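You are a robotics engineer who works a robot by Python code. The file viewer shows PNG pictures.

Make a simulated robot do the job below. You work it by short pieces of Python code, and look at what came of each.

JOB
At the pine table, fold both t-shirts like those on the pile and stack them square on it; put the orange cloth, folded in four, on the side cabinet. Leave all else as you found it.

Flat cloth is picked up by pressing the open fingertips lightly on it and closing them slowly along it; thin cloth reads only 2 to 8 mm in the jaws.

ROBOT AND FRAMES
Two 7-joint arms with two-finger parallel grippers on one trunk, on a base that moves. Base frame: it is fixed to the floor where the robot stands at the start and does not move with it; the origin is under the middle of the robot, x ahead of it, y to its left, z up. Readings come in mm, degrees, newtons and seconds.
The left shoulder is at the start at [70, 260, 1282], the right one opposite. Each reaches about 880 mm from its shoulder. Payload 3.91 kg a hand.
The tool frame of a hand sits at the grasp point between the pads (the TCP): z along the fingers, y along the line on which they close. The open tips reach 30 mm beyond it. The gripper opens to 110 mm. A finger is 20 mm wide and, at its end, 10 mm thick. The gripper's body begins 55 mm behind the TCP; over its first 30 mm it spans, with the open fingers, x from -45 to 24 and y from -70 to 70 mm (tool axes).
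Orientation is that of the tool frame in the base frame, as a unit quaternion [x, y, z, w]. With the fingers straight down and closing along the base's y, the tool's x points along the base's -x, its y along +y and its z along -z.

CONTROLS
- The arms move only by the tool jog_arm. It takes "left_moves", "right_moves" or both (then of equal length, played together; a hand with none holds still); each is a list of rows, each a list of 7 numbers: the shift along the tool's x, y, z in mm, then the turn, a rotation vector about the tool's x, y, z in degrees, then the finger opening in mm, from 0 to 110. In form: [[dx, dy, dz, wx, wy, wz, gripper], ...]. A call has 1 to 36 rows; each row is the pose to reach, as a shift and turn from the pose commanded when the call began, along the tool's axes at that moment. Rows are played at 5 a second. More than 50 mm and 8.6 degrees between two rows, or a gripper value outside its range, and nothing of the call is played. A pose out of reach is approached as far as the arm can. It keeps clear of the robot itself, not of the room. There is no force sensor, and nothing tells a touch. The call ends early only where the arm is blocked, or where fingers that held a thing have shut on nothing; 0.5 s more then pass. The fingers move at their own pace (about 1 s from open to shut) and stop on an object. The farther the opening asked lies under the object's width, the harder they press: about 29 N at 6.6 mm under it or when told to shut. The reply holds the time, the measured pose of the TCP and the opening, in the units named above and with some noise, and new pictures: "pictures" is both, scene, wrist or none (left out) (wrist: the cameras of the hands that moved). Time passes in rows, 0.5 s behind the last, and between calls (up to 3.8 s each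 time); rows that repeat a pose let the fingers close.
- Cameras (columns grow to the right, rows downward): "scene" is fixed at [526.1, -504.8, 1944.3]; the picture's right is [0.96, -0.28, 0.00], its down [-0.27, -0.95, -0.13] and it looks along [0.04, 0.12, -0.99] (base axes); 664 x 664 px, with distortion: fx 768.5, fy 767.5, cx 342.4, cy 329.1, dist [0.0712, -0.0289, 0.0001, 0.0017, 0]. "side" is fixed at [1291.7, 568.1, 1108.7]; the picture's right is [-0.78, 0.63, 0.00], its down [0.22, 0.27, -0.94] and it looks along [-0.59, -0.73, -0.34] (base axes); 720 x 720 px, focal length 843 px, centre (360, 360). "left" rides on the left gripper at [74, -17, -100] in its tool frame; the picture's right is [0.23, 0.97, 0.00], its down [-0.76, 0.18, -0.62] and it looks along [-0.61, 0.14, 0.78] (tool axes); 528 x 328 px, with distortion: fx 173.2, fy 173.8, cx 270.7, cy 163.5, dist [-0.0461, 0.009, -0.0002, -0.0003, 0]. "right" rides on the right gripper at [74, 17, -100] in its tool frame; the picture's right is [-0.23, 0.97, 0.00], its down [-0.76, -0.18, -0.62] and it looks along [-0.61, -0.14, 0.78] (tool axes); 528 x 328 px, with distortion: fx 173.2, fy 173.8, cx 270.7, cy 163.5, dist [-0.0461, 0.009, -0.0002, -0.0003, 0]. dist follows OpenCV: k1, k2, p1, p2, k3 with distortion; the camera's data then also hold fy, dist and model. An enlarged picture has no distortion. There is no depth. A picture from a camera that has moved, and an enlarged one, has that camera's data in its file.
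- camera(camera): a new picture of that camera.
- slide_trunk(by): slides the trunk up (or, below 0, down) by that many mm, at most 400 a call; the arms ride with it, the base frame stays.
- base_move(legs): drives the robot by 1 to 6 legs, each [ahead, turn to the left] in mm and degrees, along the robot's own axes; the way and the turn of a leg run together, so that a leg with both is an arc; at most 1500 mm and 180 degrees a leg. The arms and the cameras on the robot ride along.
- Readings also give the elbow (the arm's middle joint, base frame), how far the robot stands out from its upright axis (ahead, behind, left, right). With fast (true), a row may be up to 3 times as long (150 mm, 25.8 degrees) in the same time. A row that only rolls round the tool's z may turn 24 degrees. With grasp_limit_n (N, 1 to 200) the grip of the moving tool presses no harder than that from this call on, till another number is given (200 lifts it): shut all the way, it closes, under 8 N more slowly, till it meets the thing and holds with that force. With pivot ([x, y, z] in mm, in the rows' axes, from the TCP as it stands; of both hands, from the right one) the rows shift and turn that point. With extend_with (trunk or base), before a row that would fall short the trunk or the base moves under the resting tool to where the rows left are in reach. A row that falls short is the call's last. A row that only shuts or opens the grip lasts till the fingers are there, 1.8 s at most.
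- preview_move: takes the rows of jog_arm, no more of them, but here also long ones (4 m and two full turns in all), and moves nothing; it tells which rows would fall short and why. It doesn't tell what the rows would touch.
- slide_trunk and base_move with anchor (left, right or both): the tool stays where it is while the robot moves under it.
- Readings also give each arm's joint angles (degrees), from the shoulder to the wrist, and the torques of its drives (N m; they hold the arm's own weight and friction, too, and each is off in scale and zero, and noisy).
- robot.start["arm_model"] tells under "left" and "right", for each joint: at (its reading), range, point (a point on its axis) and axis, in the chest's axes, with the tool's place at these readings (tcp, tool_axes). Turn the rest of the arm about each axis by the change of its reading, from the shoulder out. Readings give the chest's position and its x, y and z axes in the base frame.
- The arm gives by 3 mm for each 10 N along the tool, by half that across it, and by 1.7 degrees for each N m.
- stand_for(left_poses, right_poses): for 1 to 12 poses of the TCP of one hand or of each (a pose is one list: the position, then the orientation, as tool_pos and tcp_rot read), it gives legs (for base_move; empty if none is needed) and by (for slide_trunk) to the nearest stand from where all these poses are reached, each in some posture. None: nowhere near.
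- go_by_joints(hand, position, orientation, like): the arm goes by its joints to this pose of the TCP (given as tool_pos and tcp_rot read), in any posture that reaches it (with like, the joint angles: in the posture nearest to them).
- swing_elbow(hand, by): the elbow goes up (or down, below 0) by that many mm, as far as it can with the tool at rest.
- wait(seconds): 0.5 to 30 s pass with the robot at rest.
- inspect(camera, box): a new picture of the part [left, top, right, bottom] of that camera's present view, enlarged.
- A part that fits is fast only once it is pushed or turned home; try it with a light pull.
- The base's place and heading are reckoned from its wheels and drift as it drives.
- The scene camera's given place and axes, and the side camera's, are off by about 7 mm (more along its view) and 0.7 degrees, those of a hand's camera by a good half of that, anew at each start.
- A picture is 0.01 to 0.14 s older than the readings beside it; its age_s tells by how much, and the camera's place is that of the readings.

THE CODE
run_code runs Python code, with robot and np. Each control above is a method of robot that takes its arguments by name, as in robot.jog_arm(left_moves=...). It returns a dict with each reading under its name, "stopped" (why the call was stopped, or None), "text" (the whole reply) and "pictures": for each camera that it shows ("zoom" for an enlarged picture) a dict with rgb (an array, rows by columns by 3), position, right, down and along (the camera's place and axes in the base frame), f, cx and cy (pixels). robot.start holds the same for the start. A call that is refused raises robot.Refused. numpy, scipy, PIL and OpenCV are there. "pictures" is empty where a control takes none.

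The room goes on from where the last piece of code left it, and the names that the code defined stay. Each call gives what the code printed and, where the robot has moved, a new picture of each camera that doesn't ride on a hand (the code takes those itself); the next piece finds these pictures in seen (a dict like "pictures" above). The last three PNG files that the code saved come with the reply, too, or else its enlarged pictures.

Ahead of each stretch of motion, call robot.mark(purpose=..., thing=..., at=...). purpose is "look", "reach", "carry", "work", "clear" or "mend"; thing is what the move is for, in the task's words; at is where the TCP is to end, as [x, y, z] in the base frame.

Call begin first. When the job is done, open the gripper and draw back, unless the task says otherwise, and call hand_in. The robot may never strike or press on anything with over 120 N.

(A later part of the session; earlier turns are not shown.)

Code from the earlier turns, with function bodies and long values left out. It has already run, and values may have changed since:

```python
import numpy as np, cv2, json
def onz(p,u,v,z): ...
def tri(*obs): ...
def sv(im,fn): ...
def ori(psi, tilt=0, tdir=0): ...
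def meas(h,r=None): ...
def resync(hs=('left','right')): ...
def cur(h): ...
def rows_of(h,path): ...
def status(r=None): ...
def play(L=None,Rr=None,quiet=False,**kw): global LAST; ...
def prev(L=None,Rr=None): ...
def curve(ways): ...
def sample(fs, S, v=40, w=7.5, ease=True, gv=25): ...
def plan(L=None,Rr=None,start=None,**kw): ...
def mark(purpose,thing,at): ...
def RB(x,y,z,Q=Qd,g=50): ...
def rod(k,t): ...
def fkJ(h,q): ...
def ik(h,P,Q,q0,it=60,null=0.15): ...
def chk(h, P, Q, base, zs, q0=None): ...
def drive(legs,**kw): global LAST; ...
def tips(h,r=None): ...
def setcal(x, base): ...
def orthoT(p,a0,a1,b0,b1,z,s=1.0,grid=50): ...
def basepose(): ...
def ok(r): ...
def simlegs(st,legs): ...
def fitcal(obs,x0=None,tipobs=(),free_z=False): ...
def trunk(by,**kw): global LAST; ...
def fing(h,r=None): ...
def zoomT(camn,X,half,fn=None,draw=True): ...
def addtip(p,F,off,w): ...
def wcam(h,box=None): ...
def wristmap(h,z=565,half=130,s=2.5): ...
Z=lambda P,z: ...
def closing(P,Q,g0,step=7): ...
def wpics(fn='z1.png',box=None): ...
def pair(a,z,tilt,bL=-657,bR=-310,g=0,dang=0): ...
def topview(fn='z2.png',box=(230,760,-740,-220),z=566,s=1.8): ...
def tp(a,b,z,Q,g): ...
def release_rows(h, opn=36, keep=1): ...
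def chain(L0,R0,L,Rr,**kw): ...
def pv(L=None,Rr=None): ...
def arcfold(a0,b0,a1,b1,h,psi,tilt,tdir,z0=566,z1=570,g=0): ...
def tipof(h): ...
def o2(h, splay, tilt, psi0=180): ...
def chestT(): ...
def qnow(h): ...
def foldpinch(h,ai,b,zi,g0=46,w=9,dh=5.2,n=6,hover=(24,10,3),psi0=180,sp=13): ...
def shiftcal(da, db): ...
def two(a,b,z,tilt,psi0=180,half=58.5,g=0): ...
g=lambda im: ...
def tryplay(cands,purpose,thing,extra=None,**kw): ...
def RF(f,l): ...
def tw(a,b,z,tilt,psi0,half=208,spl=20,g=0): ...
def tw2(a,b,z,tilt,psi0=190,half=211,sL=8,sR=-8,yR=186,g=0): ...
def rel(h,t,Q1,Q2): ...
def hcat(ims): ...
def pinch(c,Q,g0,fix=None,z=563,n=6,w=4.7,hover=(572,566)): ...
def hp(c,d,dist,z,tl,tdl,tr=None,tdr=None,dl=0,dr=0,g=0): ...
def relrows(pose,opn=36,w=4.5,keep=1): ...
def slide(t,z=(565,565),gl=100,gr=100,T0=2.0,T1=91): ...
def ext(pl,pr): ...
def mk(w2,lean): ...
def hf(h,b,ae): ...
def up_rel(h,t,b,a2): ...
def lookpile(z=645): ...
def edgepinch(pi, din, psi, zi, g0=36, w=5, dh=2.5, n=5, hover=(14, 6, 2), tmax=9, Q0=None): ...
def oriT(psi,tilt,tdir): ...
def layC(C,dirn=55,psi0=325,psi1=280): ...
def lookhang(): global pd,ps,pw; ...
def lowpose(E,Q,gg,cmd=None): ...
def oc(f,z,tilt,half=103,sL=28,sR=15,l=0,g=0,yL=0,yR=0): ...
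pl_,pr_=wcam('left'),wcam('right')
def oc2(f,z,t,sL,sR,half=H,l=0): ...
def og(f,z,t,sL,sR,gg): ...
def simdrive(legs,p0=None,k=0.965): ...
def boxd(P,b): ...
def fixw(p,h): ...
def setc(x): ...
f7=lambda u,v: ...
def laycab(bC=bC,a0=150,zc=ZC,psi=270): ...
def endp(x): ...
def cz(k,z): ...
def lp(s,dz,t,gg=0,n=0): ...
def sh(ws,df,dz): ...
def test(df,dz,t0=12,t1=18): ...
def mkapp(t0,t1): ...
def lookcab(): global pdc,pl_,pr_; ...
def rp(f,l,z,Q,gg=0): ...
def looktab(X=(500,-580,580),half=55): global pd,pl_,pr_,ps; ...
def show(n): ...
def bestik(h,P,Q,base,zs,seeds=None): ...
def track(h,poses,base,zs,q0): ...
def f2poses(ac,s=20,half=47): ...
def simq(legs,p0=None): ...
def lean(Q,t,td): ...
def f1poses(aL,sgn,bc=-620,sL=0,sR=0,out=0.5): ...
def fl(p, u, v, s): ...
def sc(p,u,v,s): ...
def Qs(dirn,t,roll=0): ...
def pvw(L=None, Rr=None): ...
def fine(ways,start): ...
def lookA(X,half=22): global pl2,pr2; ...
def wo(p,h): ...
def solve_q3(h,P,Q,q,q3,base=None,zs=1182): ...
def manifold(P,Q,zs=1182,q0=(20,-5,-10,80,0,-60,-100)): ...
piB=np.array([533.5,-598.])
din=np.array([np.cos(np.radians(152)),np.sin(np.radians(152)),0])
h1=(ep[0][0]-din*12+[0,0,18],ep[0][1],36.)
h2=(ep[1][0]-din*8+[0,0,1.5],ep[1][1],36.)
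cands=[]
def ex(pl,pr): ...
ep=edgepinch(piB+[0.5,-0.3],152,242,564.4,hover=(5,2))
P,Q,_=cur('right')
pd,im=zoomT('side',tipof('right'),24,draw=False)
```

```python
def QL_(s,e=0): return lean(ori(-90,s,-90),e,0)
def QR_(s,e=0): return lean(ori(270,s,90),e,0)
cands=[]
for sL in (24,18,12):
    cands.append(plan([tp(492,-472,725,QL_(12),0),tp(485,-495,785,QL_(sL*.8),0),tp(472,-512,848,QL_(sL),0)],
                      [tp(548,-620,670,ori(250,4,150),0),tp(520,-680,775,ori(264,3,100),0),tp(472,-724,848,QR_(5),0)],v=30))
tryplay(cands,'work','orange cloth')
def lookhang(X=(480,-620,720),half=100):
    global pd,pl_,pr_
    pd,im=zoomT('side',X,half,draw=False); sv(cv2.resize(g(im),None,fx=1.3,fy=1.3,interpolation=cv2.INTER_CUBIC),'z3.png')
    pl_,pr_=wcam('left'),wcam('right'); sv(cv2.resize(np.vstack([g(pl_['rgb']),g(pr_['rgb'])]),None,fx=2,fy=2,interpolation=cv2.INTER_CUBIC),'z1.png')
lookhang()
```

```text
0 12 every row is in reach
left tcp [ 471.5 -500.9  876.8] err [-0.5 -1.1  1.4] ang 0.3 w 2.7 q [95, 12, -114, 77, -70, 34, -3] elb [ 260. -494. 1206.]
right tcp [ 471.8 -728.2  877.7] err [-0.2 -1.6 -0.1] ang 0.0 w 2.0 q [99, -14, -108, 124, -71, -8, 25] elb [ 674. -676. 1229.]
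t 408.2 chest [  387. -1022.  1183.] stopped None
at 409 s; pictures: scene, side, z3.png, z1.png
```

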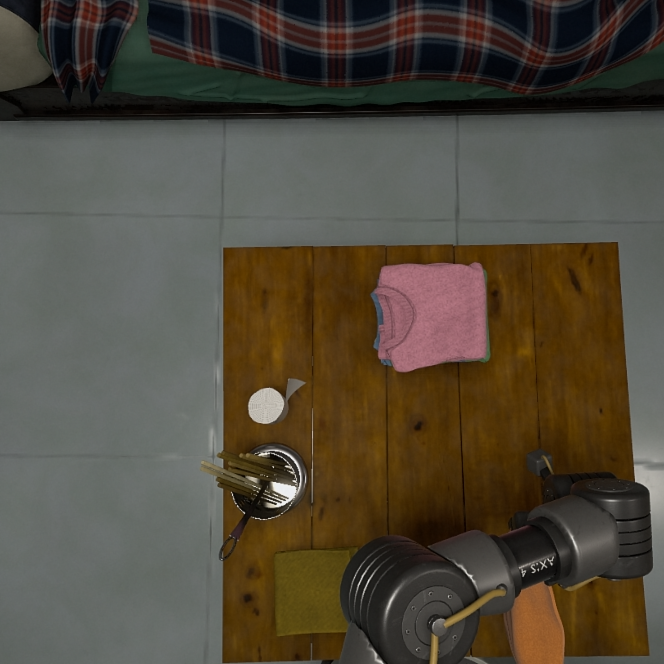

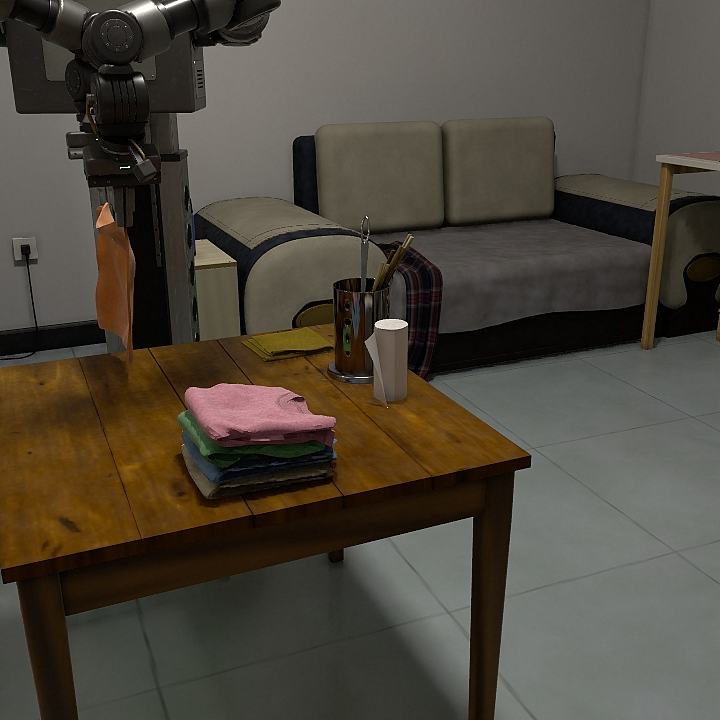

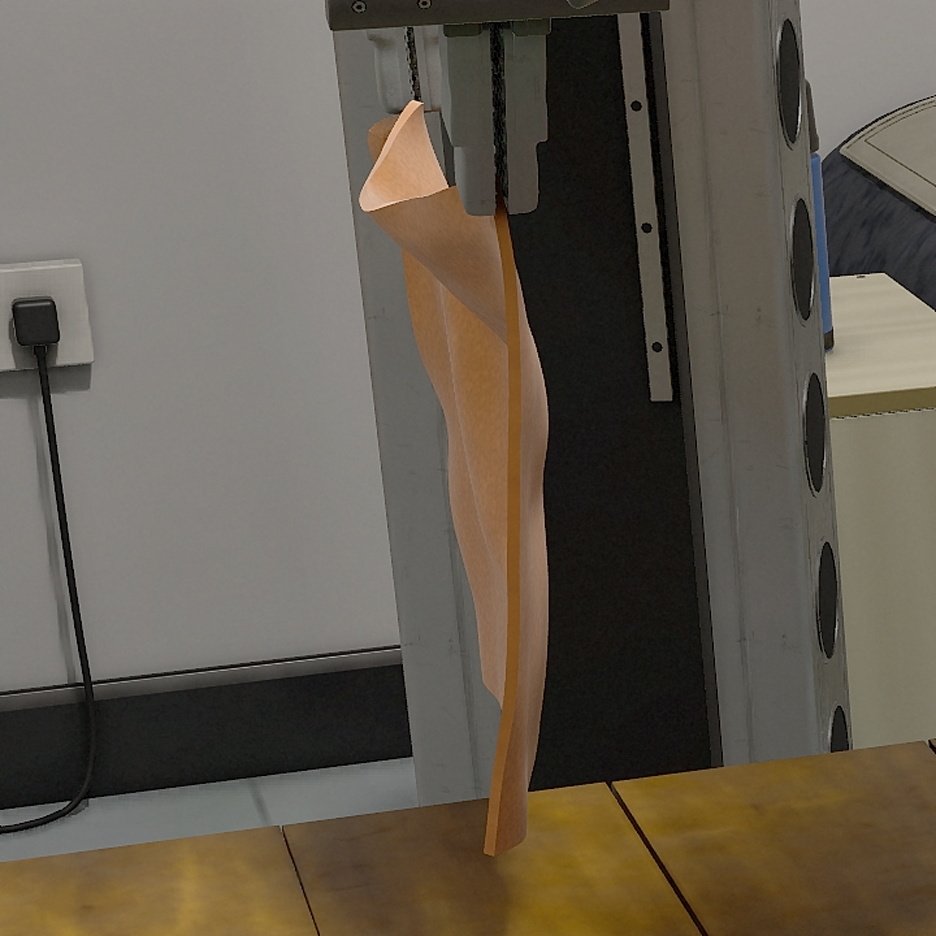

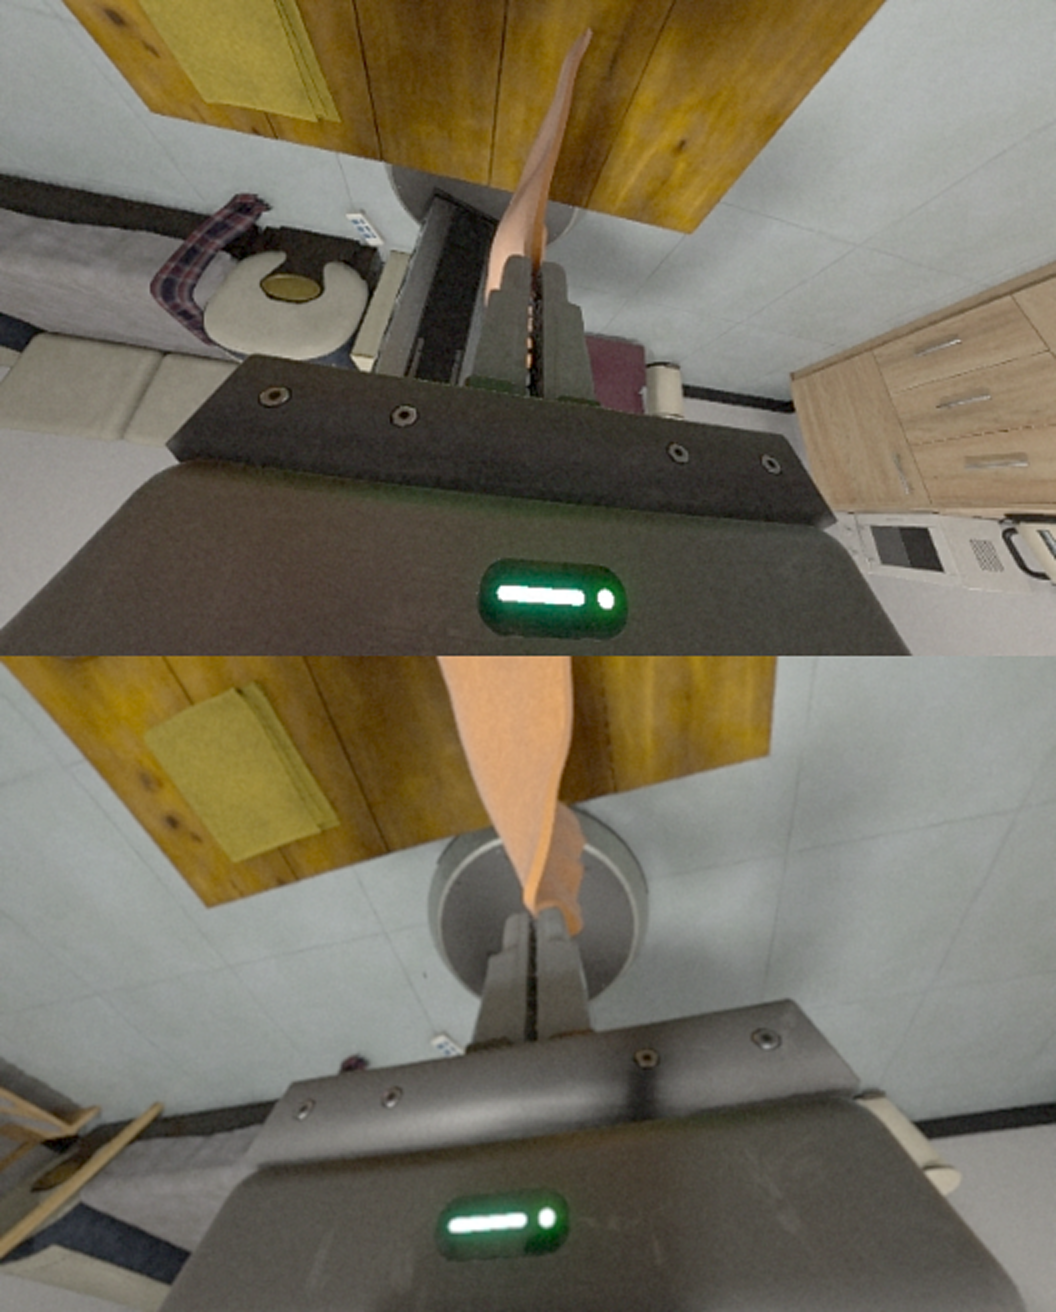

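```python
pr2,im=zoomT('right',tipof('right')+[0,0,-10],34,draw=False); sv(cv2.resize(g(im[::-1,::-1]),None,fx=2.0,fy=2.0,interpolation=cv2.INTER_CUBIC),'z1.png')
pd,im=zoomT('side',(478,-620,840),34,draw=False); sv(cv2.resize(g(im),None,fx=1.2,fy=1.2,interpolation=cv2.INTER_CUBIC),'z3.png')
ps,im=zoomT('scene',(478,-620,800),75,draw=False); sv(cv2.resize(g(im),None,fx=1.2,fy=1.2,interpolation=cv2.INTER_CUBIC),'z2.png')
print('D',tri(sc(pl_,588,31,2),(zoomT('side',(480,-620,720),100,draw=False)[0],491/1.3,855/1.3)))
```

```text
D (array([ 494.5, -513.5,  601. ]), [5.0, 5.0])
at 411 s; pictures: z1.png, z3.png, z2.png
```

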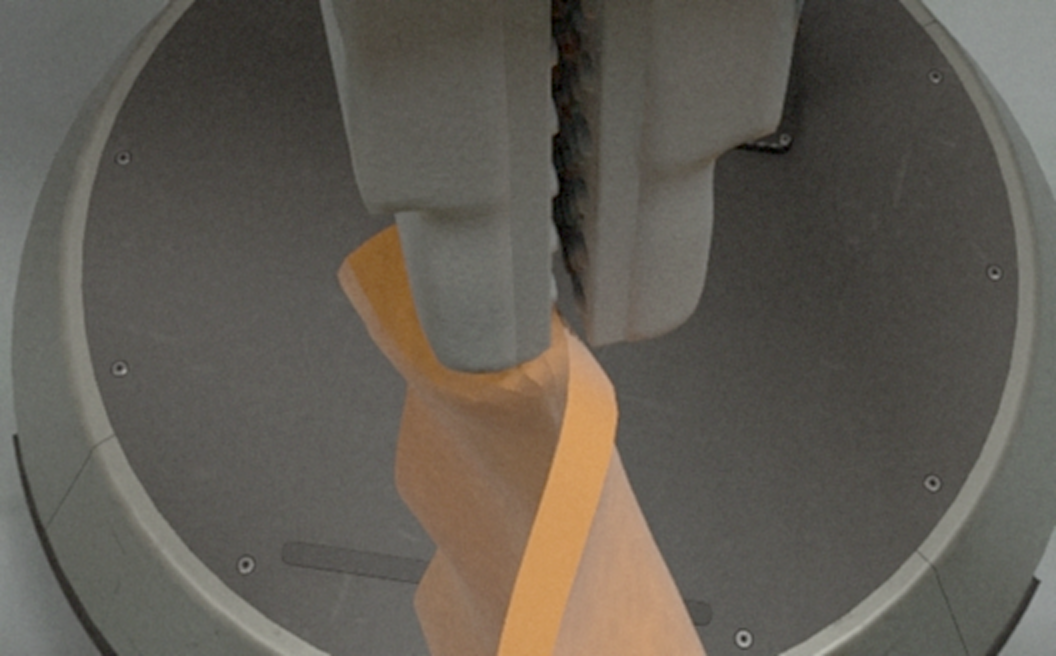

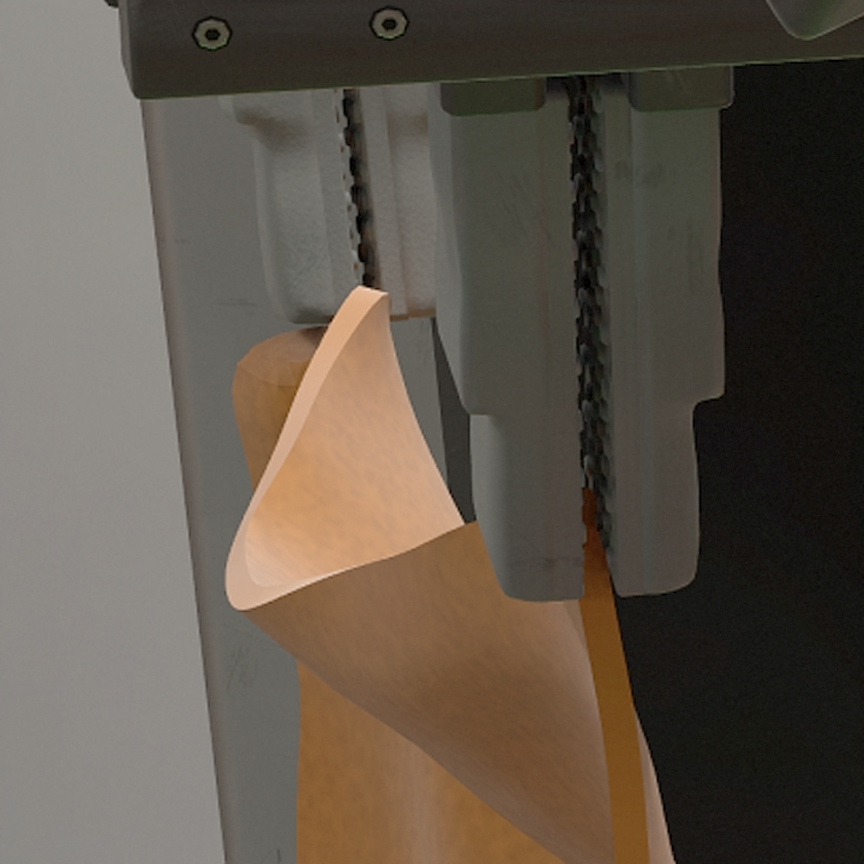

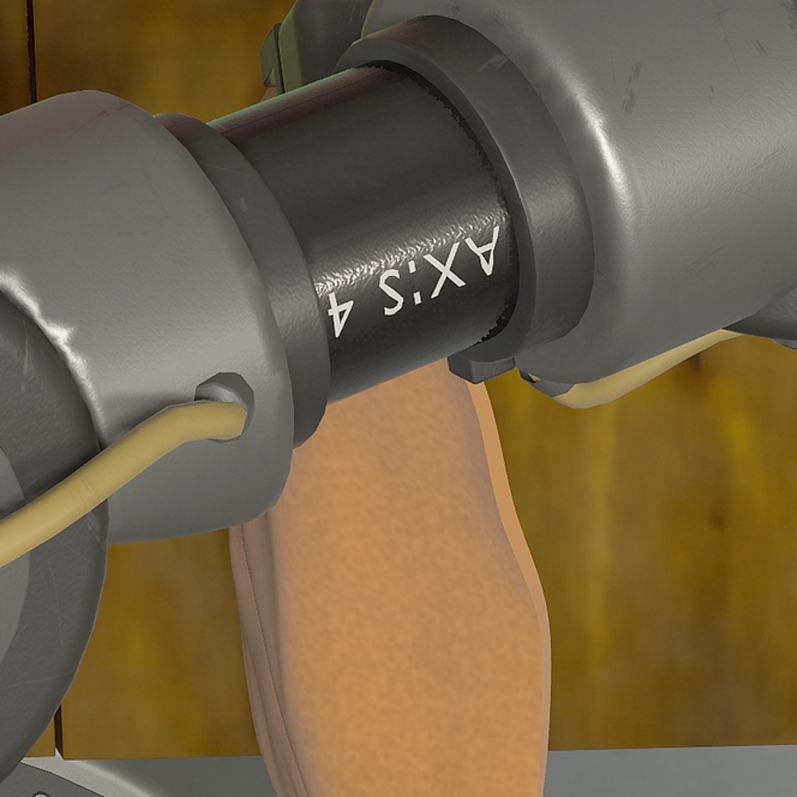

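```python
a0=468; bL,bR=-497,-719
def F1(f,z,eL=0,eR=0,sL=24,sR=5,dL=(0,0,0),dR=(0,0,0)):
    return tp(a0+f+dL[0],bL+dL[1],z+dL[2],QL_(sL,eL),0),tp(a0+f+dR[0],bR+dR[1],z+dR[2],QR_(sR,eR),0)
cands=[]
for sL2,fm in ((22,136),(16,136),(10,136),(10,130)):
    W_=[F1(8,828),F1(36,792,sL=23),F1(92,737,0,-4,sL=(23+sL2)/2),F1(fm,676,0,-6,sL=sL2)]
    cands.append(plan([w[0] for w in W_],[w[1] for w in W_],v=26))
def ex(pl,pr):
    W_=[F1(120,636,4,0,16),F1(86,606,12,5,16),F1(54,587,24,10,16),F1(38,576,30,12,16)]
    return pl+[w[0] for w in W_],pr+[w[1] for w in W_]
tryplay(cands,'work','orange cloth',ex)
def lookfold(X=(550,-610,600),half=70):
    global ps,pd,pl_,pr_
    pd,im=zoomT('side',X,half,draw=False); sv(cv2.resize(g(im),None,fx=1.3,fy=1.3,interpolation=cv2.INTER_CUBIC),'z3.png')
    ps,im=topview(None,(430,700,-760,-470),566,3.2); sv(g(im),'z2.png')
    pl_,pr_=wcam('left'),wcam('right'); sv(cv2.resize(np.vstack([g(pl_['rgb']),g(pr_['rgb'])]),None,fx=2,fy=2,interpolation=cv2.INTER_CUBIC),'z1.png')
lookfold()
```

```text
0 10 left hand would fall short: row 8, 9, 10, 11 (row 8: joint 3 at its end (1 is at the shoulder); short by 10.0 mm and 0.0 degrees; another posture of the arm reaches the l
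1 10 left hand would fall short: row 9, 10, 11 (row 9: joint 3 at its end (1 is at the shoulder); short by 9.0 mm and 0.0 degrees; another posture of the arm reaches the last 
2 10 left hand would fall short: row 11 (row 11: joint 3 at its end (1 is at the shoulder); short by 7.0 mm and 1.0 degrees; another posture of the arm reaches the last pose)
3 10 left hand would fall short: row 11 (row 11: joint 3 at its end (1 is at the shoulder); short by 7.0 mm and 1.0 degrees; another posture of the arm reaches the last pose)
NOTHING PLAYED
at 411 s; pictures: scene, side, z3.png, z2.png, z1.png
```

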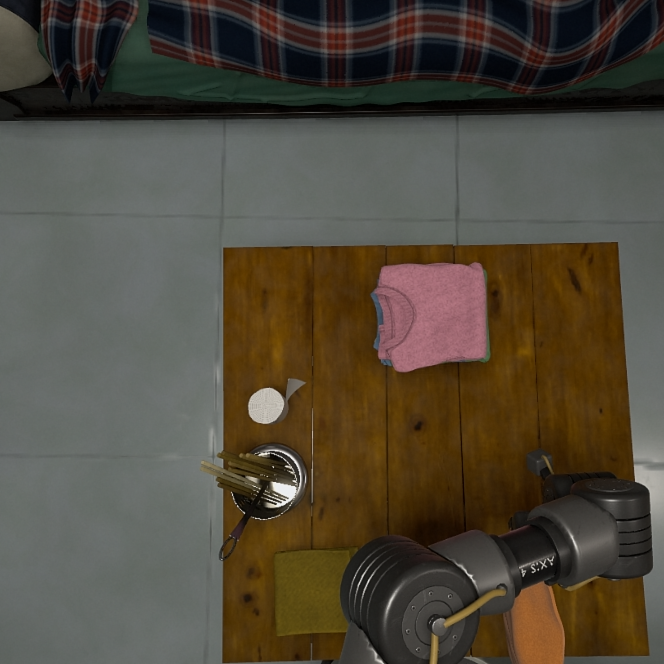

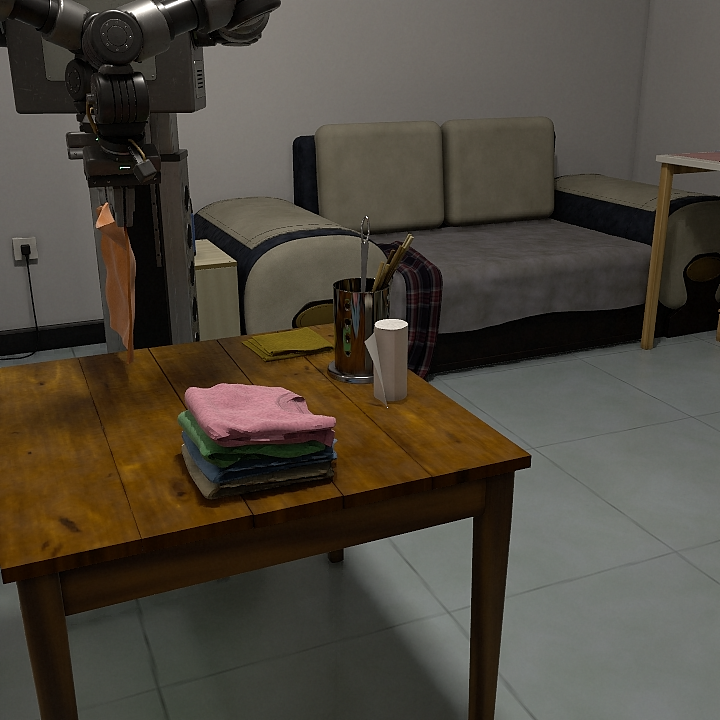

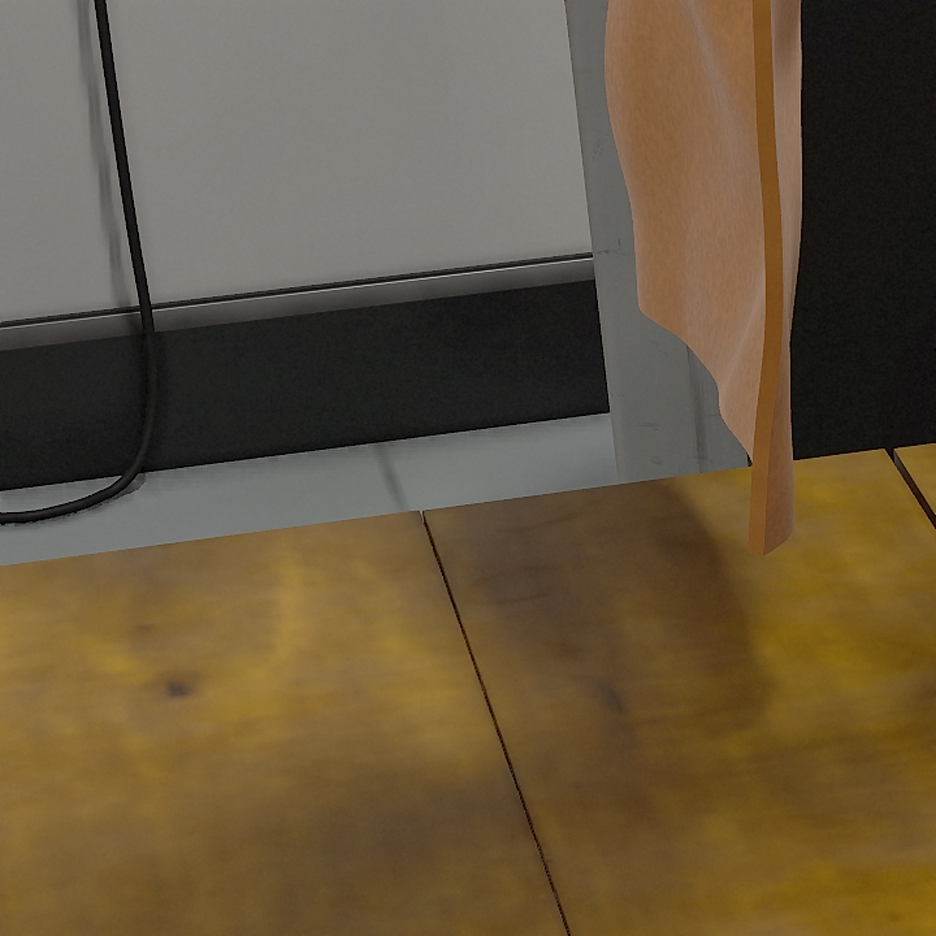

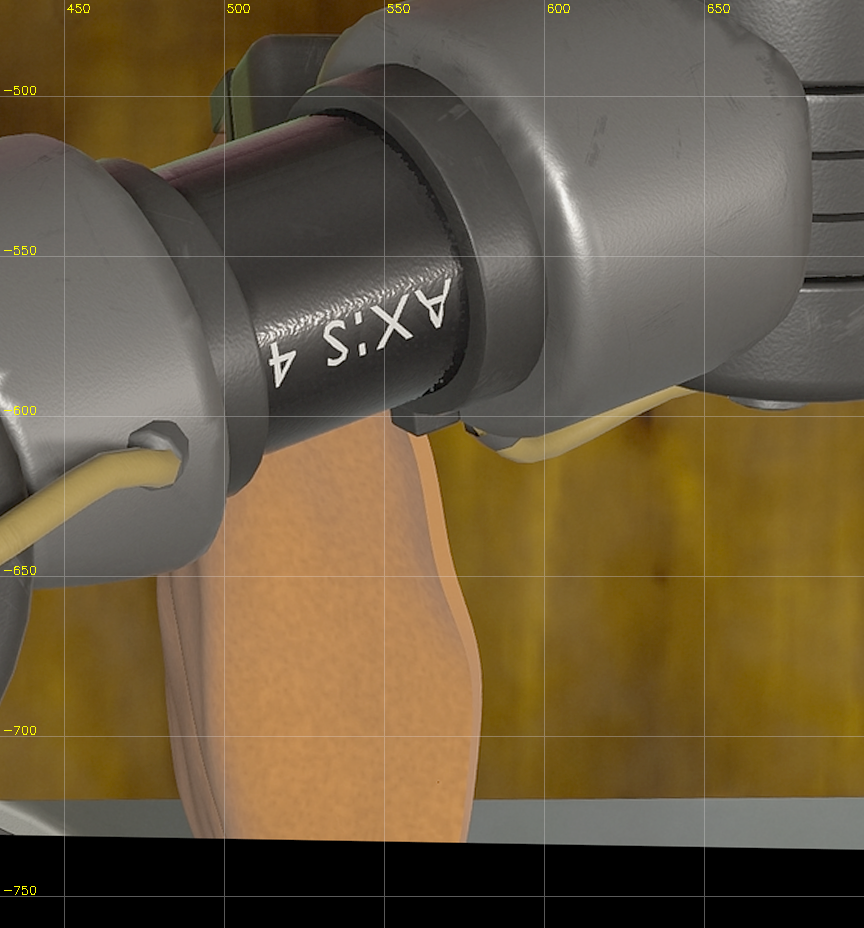

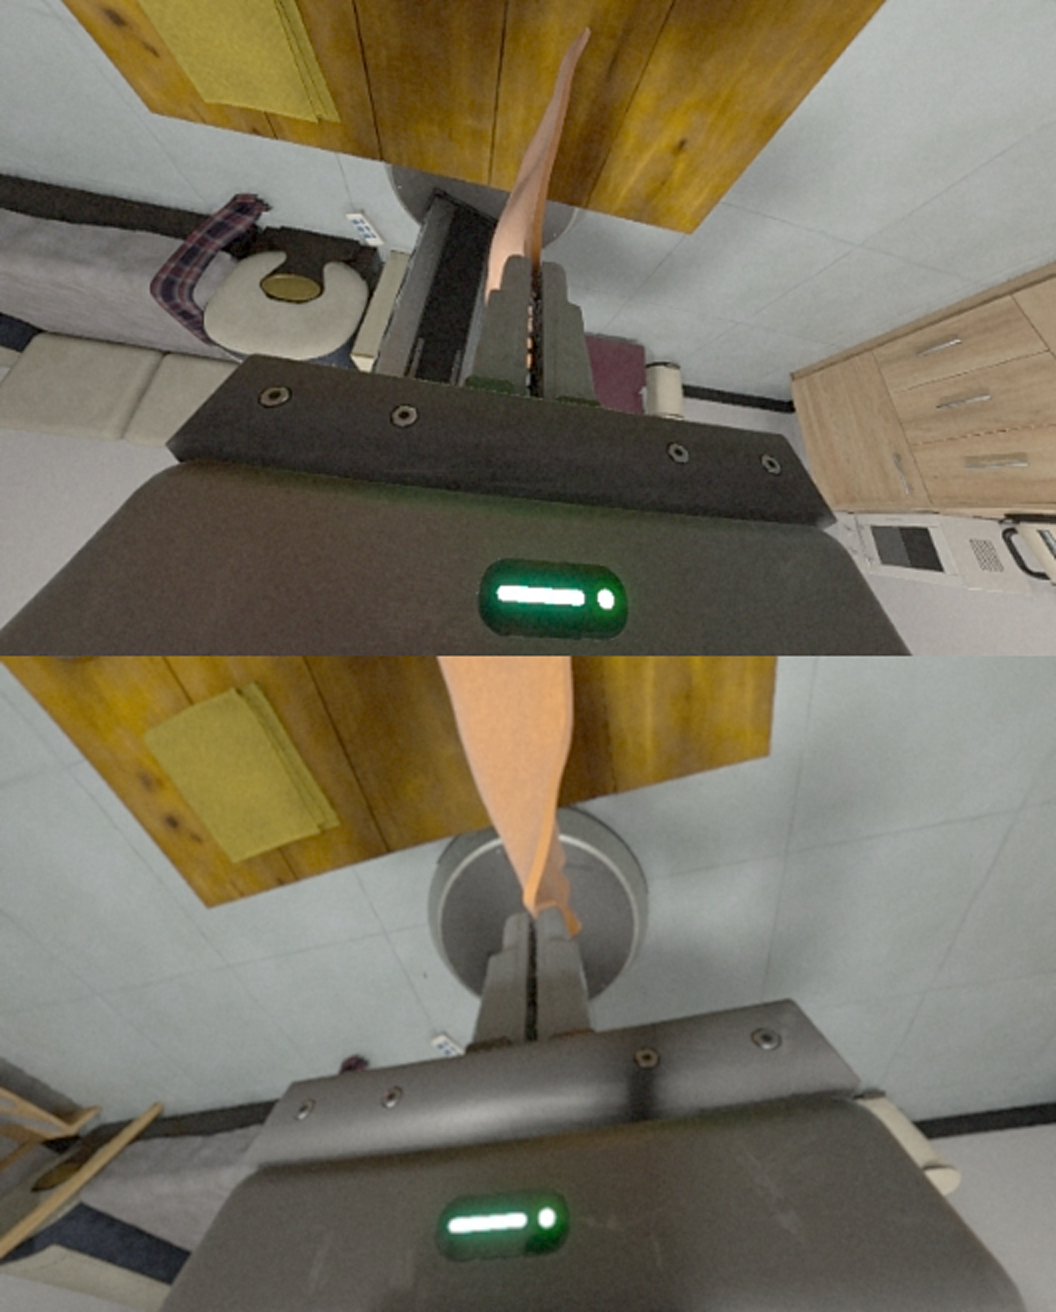

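```python
def ex(pl,pr):
    W_=[F1(120,636,12,0,14),F1(86,606,16,5,14),F1(54,587,24,10,14),F1(38,576,30,12,14)]
    return pl+[w[0] for w in W_],pr+[w[1] for w in W_]
for a0,sL2,e in ((468,14,10),(455,18,6),(455,14,8),(445,18,6),(445,14,8)):
    W_=[F1(8,828),F1(36,792,sL=22),F1(92,737,e/2,-4,sL=(22+sL2)/2),F1(136,676,e,-6,sL=sL2)]
    pl,pr=plan([w[0] for w in W_],[w[1] for w in W_],v=26)
    print(a0,sL2,e,pv(*ex(pl,pr))[:200])
```

```text
468 14 10 every row is in reach
455 18 6 every row is in reach
455 14 8 every row is in reach
445 18 6 every row is in reach
445 14 8 every row is in reach
at 411 s; pictures: scene, side
```

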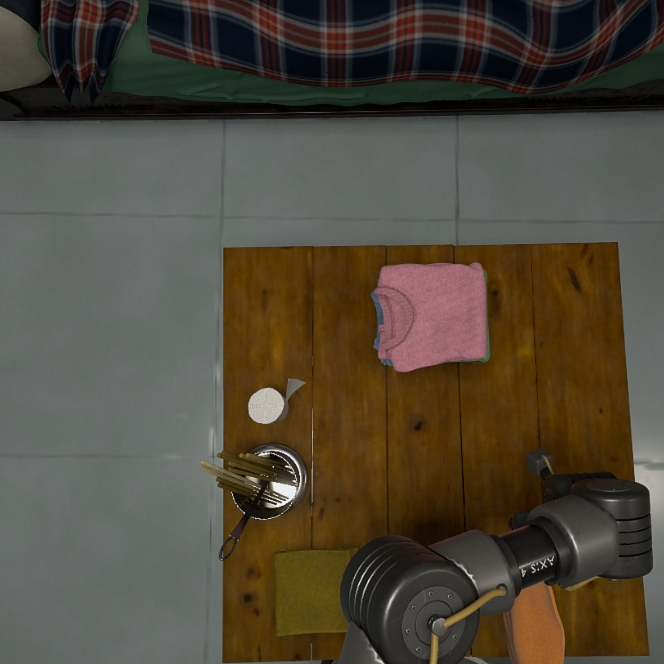

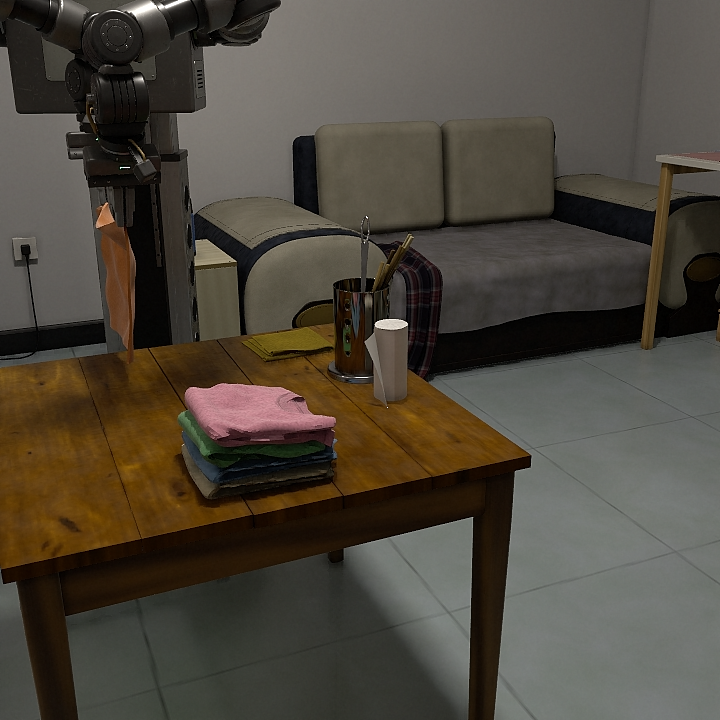

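```python
a0=455
W_=[F1(-2,830),F1(6,811,sL=23),F1(28,802,sL=23),F1(51,786,1,-2,sL=22),F1(97,737,3,-4,sL=20),F1(137,676,6,-6,sL=18)]
pl,pr=plan([w[0] for w in W_],[w[1] for w in W_],v=lambda s:16 if s<3.5 else 26)
tryplay([(pl,pr)],'work','orange cloth',ex)
lookfold((540,-610,610),70)
```

```text
0 13 every row is in reach
left tcp [ 589.  -488.7  706.1] err [-0.  -1.   1.8] ang 0.3 w 2.7 q [74, -15, -135, 27, -52, 45, -11] elb [ 406. -589. 1062.]
right tcp [ 595.2 -722.7  706.1] err [ 0.  -1.1  0.4] ang 0.3 w 2.0 q [78, 11, -125, 113, -52, -29, -16] elb [ 832. -732. 1084.]
t 414.2 chest [  387. -1022.  1182.] stopped None
at 414 s; pictures: scene, side, z3.png, z2.png, z1.png
```

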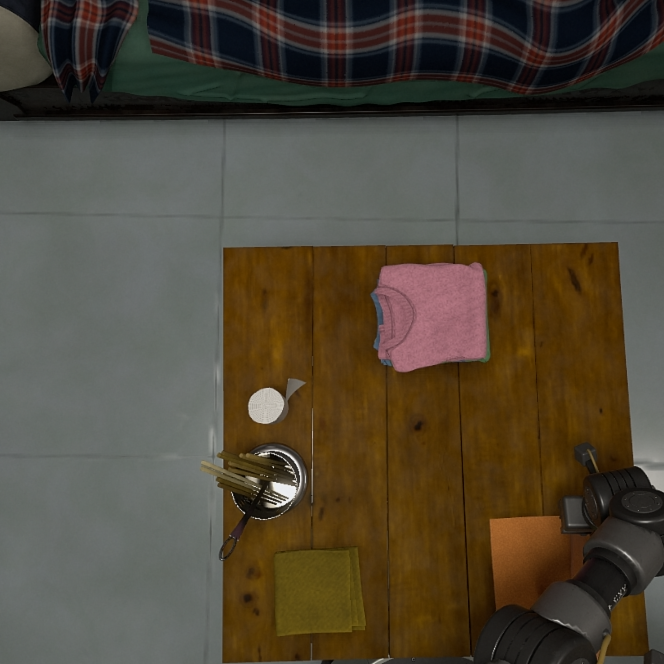

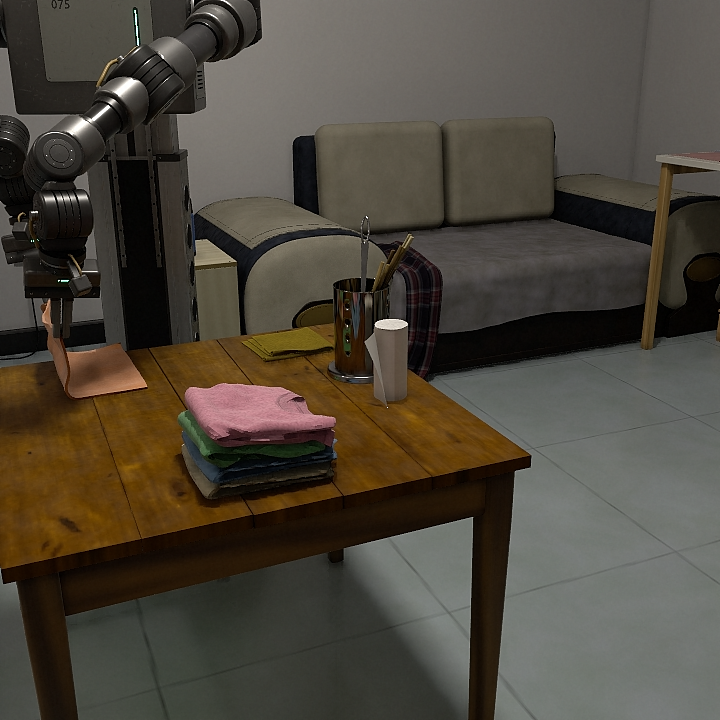

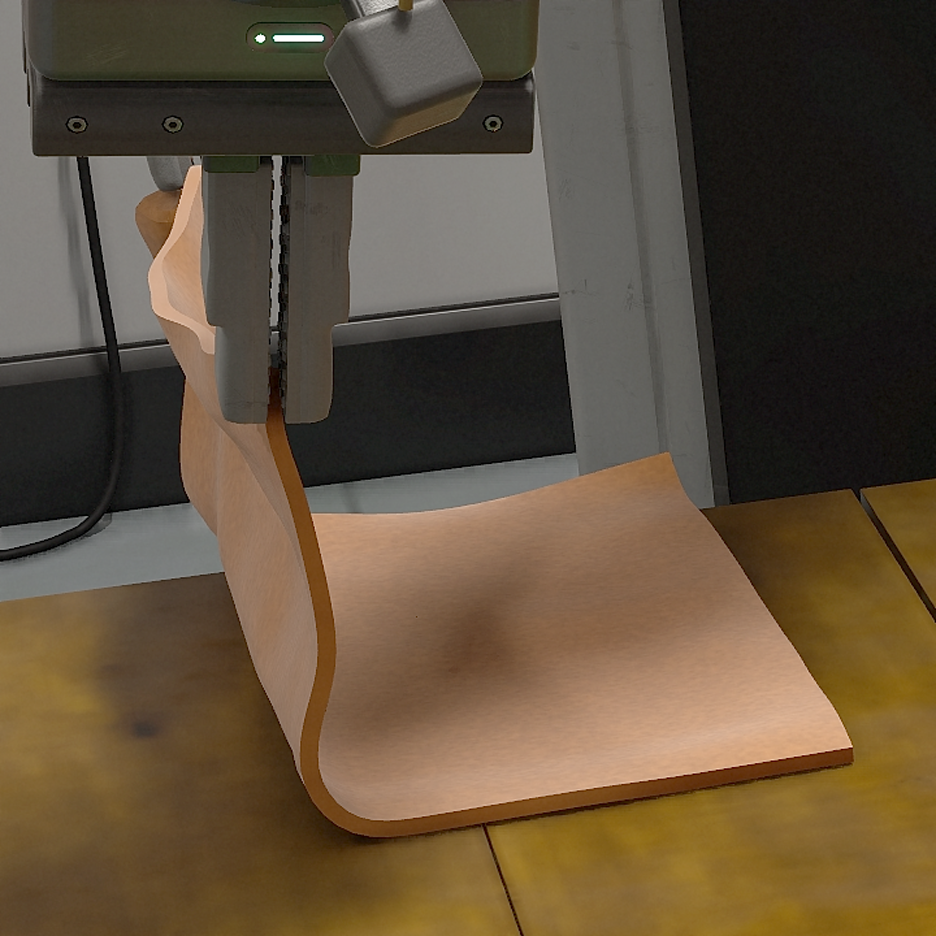

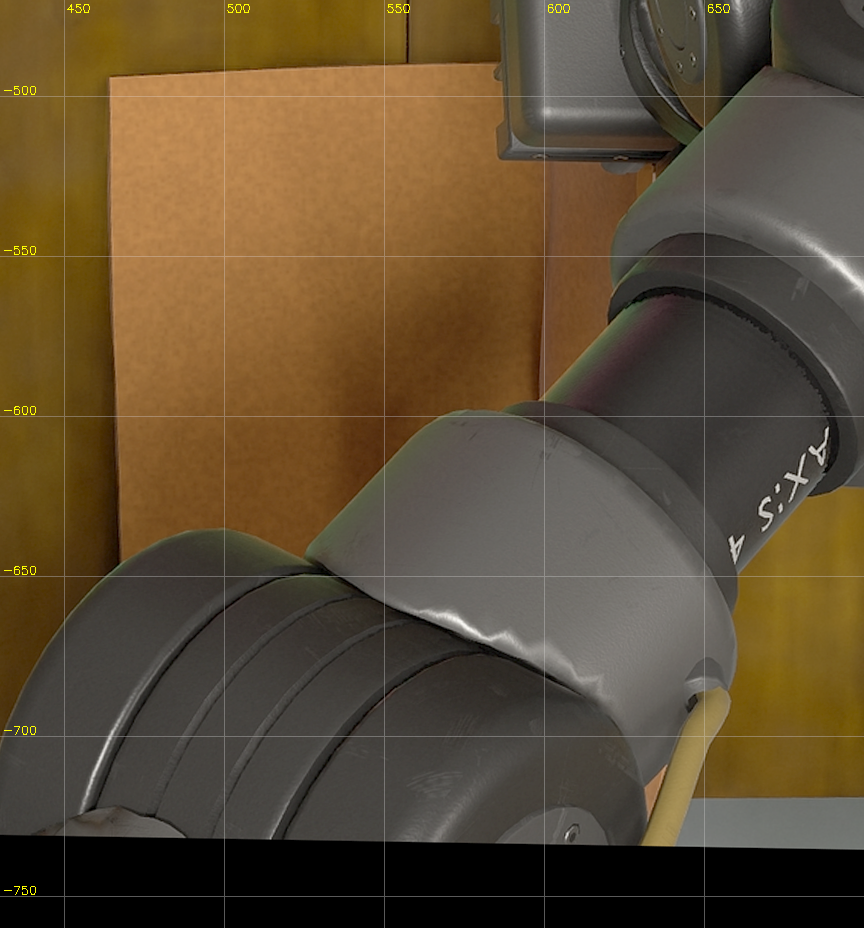

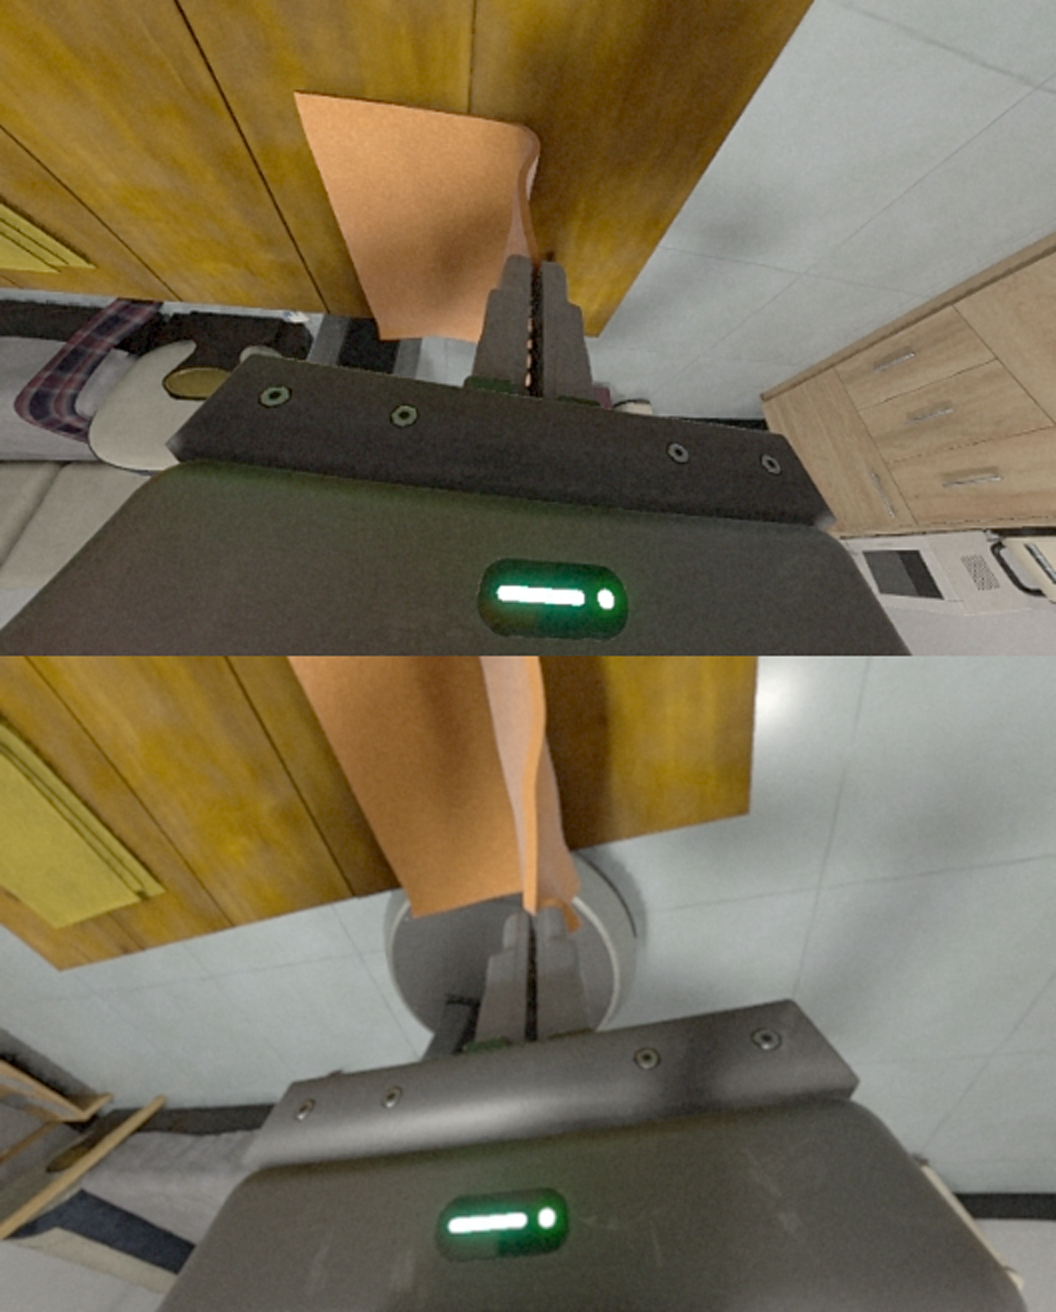

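```python
print('D left cam',onz(*sc(pl_,295,92,2),566.5).round(1),'side+left',tri(sc(pd,853,749,1.3),sc(pl_,295,92,2)))
print('C',tri(sc(pd,668,453,1.3),sc(pr_,413,918-656,2)),tri(sc(pl_,380,339,2),sc(pr_,413,918-656,2)))
print('table edge',[onz(*sc(pr_,u,v-656,2),563.4).round(1) for u,v in ((62,969),(352,896),(600,845),(749,813))])
pr2,im=zoomT('right',tipof('right')+[0,0,-25],40,draw=False); sv(cv2.resize(g(im[::-1,::-1]),None,fx=2.0,fy=2.0,interpolation=cv2.INTER_CUBIC),'z1.png')
pd2,im=zoomT('side',tipof('right')+[0,0,-20],24,draw=False); sv(cv2.resize(g(im),None,fx=1.2,fy=1.2,interpolation=cv2.INTER_CUBIC),'z3.png')
print(fing('right')[0].round(1).tolist(),fing('right')[1].round(1).tolist())
```

```text
D left cam [ 462.9 -494.9  566.5] side+left (array([ 462.1, -497.7,  559.9]), [2.2, 2.2])
C (array([ 471.1, -739.2,  567.3]), [2.9, 2.9]) (array([ 472.2, -737.3,  576.3]), [1.1, 1.1])
table edge [array([  13.9, -721.5,  563.4]), array([ 421.4, -713.8,  563.4]), array([ 620.8, -715. ,  563.4]), array([ 713.8, -713.1,  563.4])]
[[591.1, -729.9, 675.6], [591.2, -710.0, 677.4], [581.3, -710.0, 678.4], [581.1, -729.9, 676.6]] [[593.0, -729.9, 675.4], [593.2, -710.0, 677.2], [603.1, -710.0, 676.2], [603.0, -729.9, 674.4]]
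at 414 s; pictures: z1.png, z3.png
```

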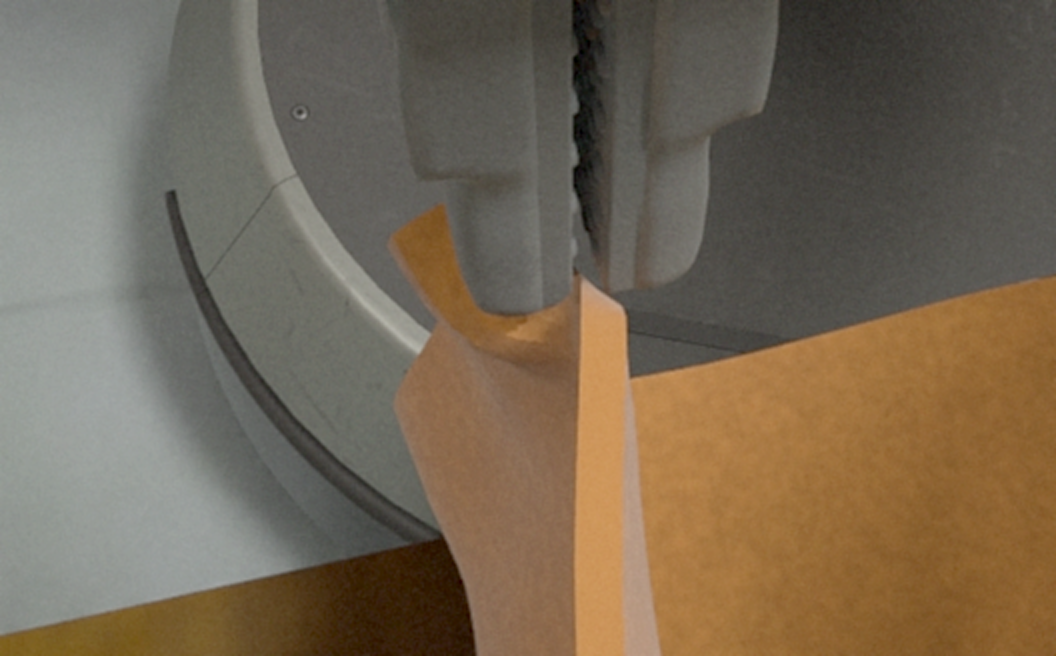

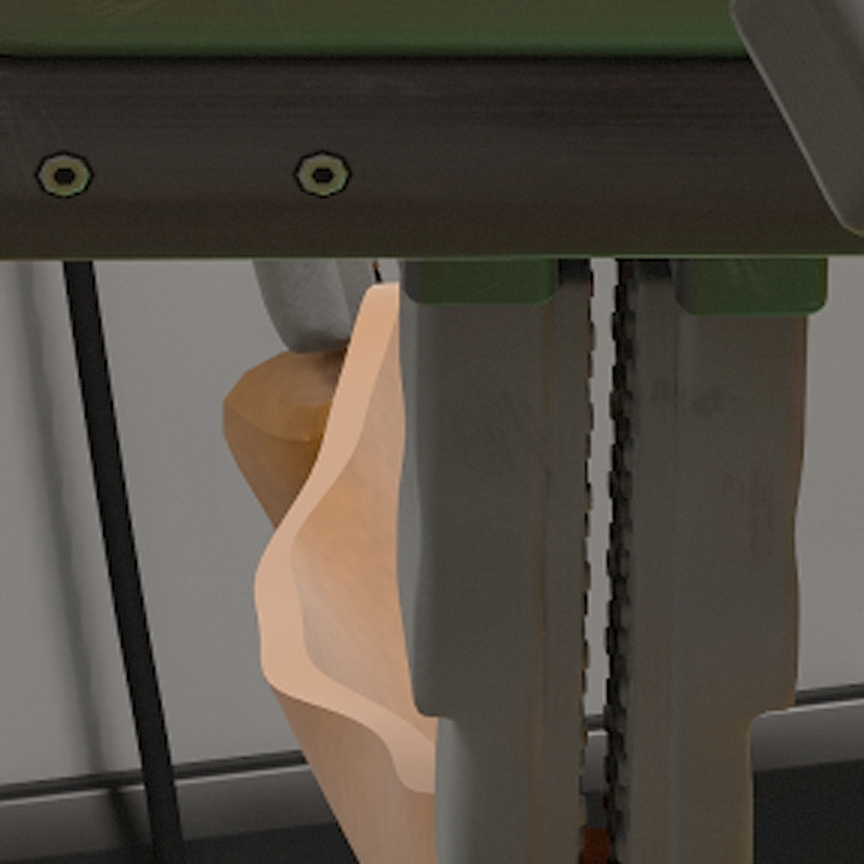

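```python
def F2(aL,aR,z,eL,eR,sL=16,bl=-497,br=-722,zR=None): return tp(aL,bl,z,QL_(sL,eL),0),tp(aR,br,z if zR is None else zR,QR_(5,eR),0)
cands=[]
for sL,k in ((20,1),(16,1),(14,1),(14,.6)):
    W_=[F2(578,579,646,12,0,min(sL,17),br=-720.5),F2(550,550,616,18,5*k,sL),F2(520,519,597,24,10*k,sL),F2(491,488,585,30,13*k,sL,zR=584)]
    cands.append(plan([w[0] for w in W_],[w[1] for w in W_],v=22))
def ex(pl,pr):
    l_,r_=pl[-1],pr[-1]; return pl+[(l_[0]+[-16,0,-9],l_[1],0.)],pr+[(r_[0]+[-18,0,-9],r_[1],0.)]
tryplay(cands,'work','orange cloth',ex)
lookfold((530,-610,590),62)
```

```text
0 9 every row is in reach
left tcp [ 477.7 -487.1  611. ] err [ 0.8 -0.3  1.6] ang 0.3 w 2.7 q [62, 14, -115, 49, -31, 30, -29] elb [ 225. -536.  994.]
right tcp [ 481.1 -725.5  613.4] err [-0.2 -0.9  0.3] ang 0.5 w 2.0 q [59, -18, -125, 79, -74, -32, -5] elb [ 628. -730.  983.]
t 416.6 chest [  387. -1022.  1182.] stopped None
at 417 s; pictures: scene, side, z3.png, z2.png, z1.png
```

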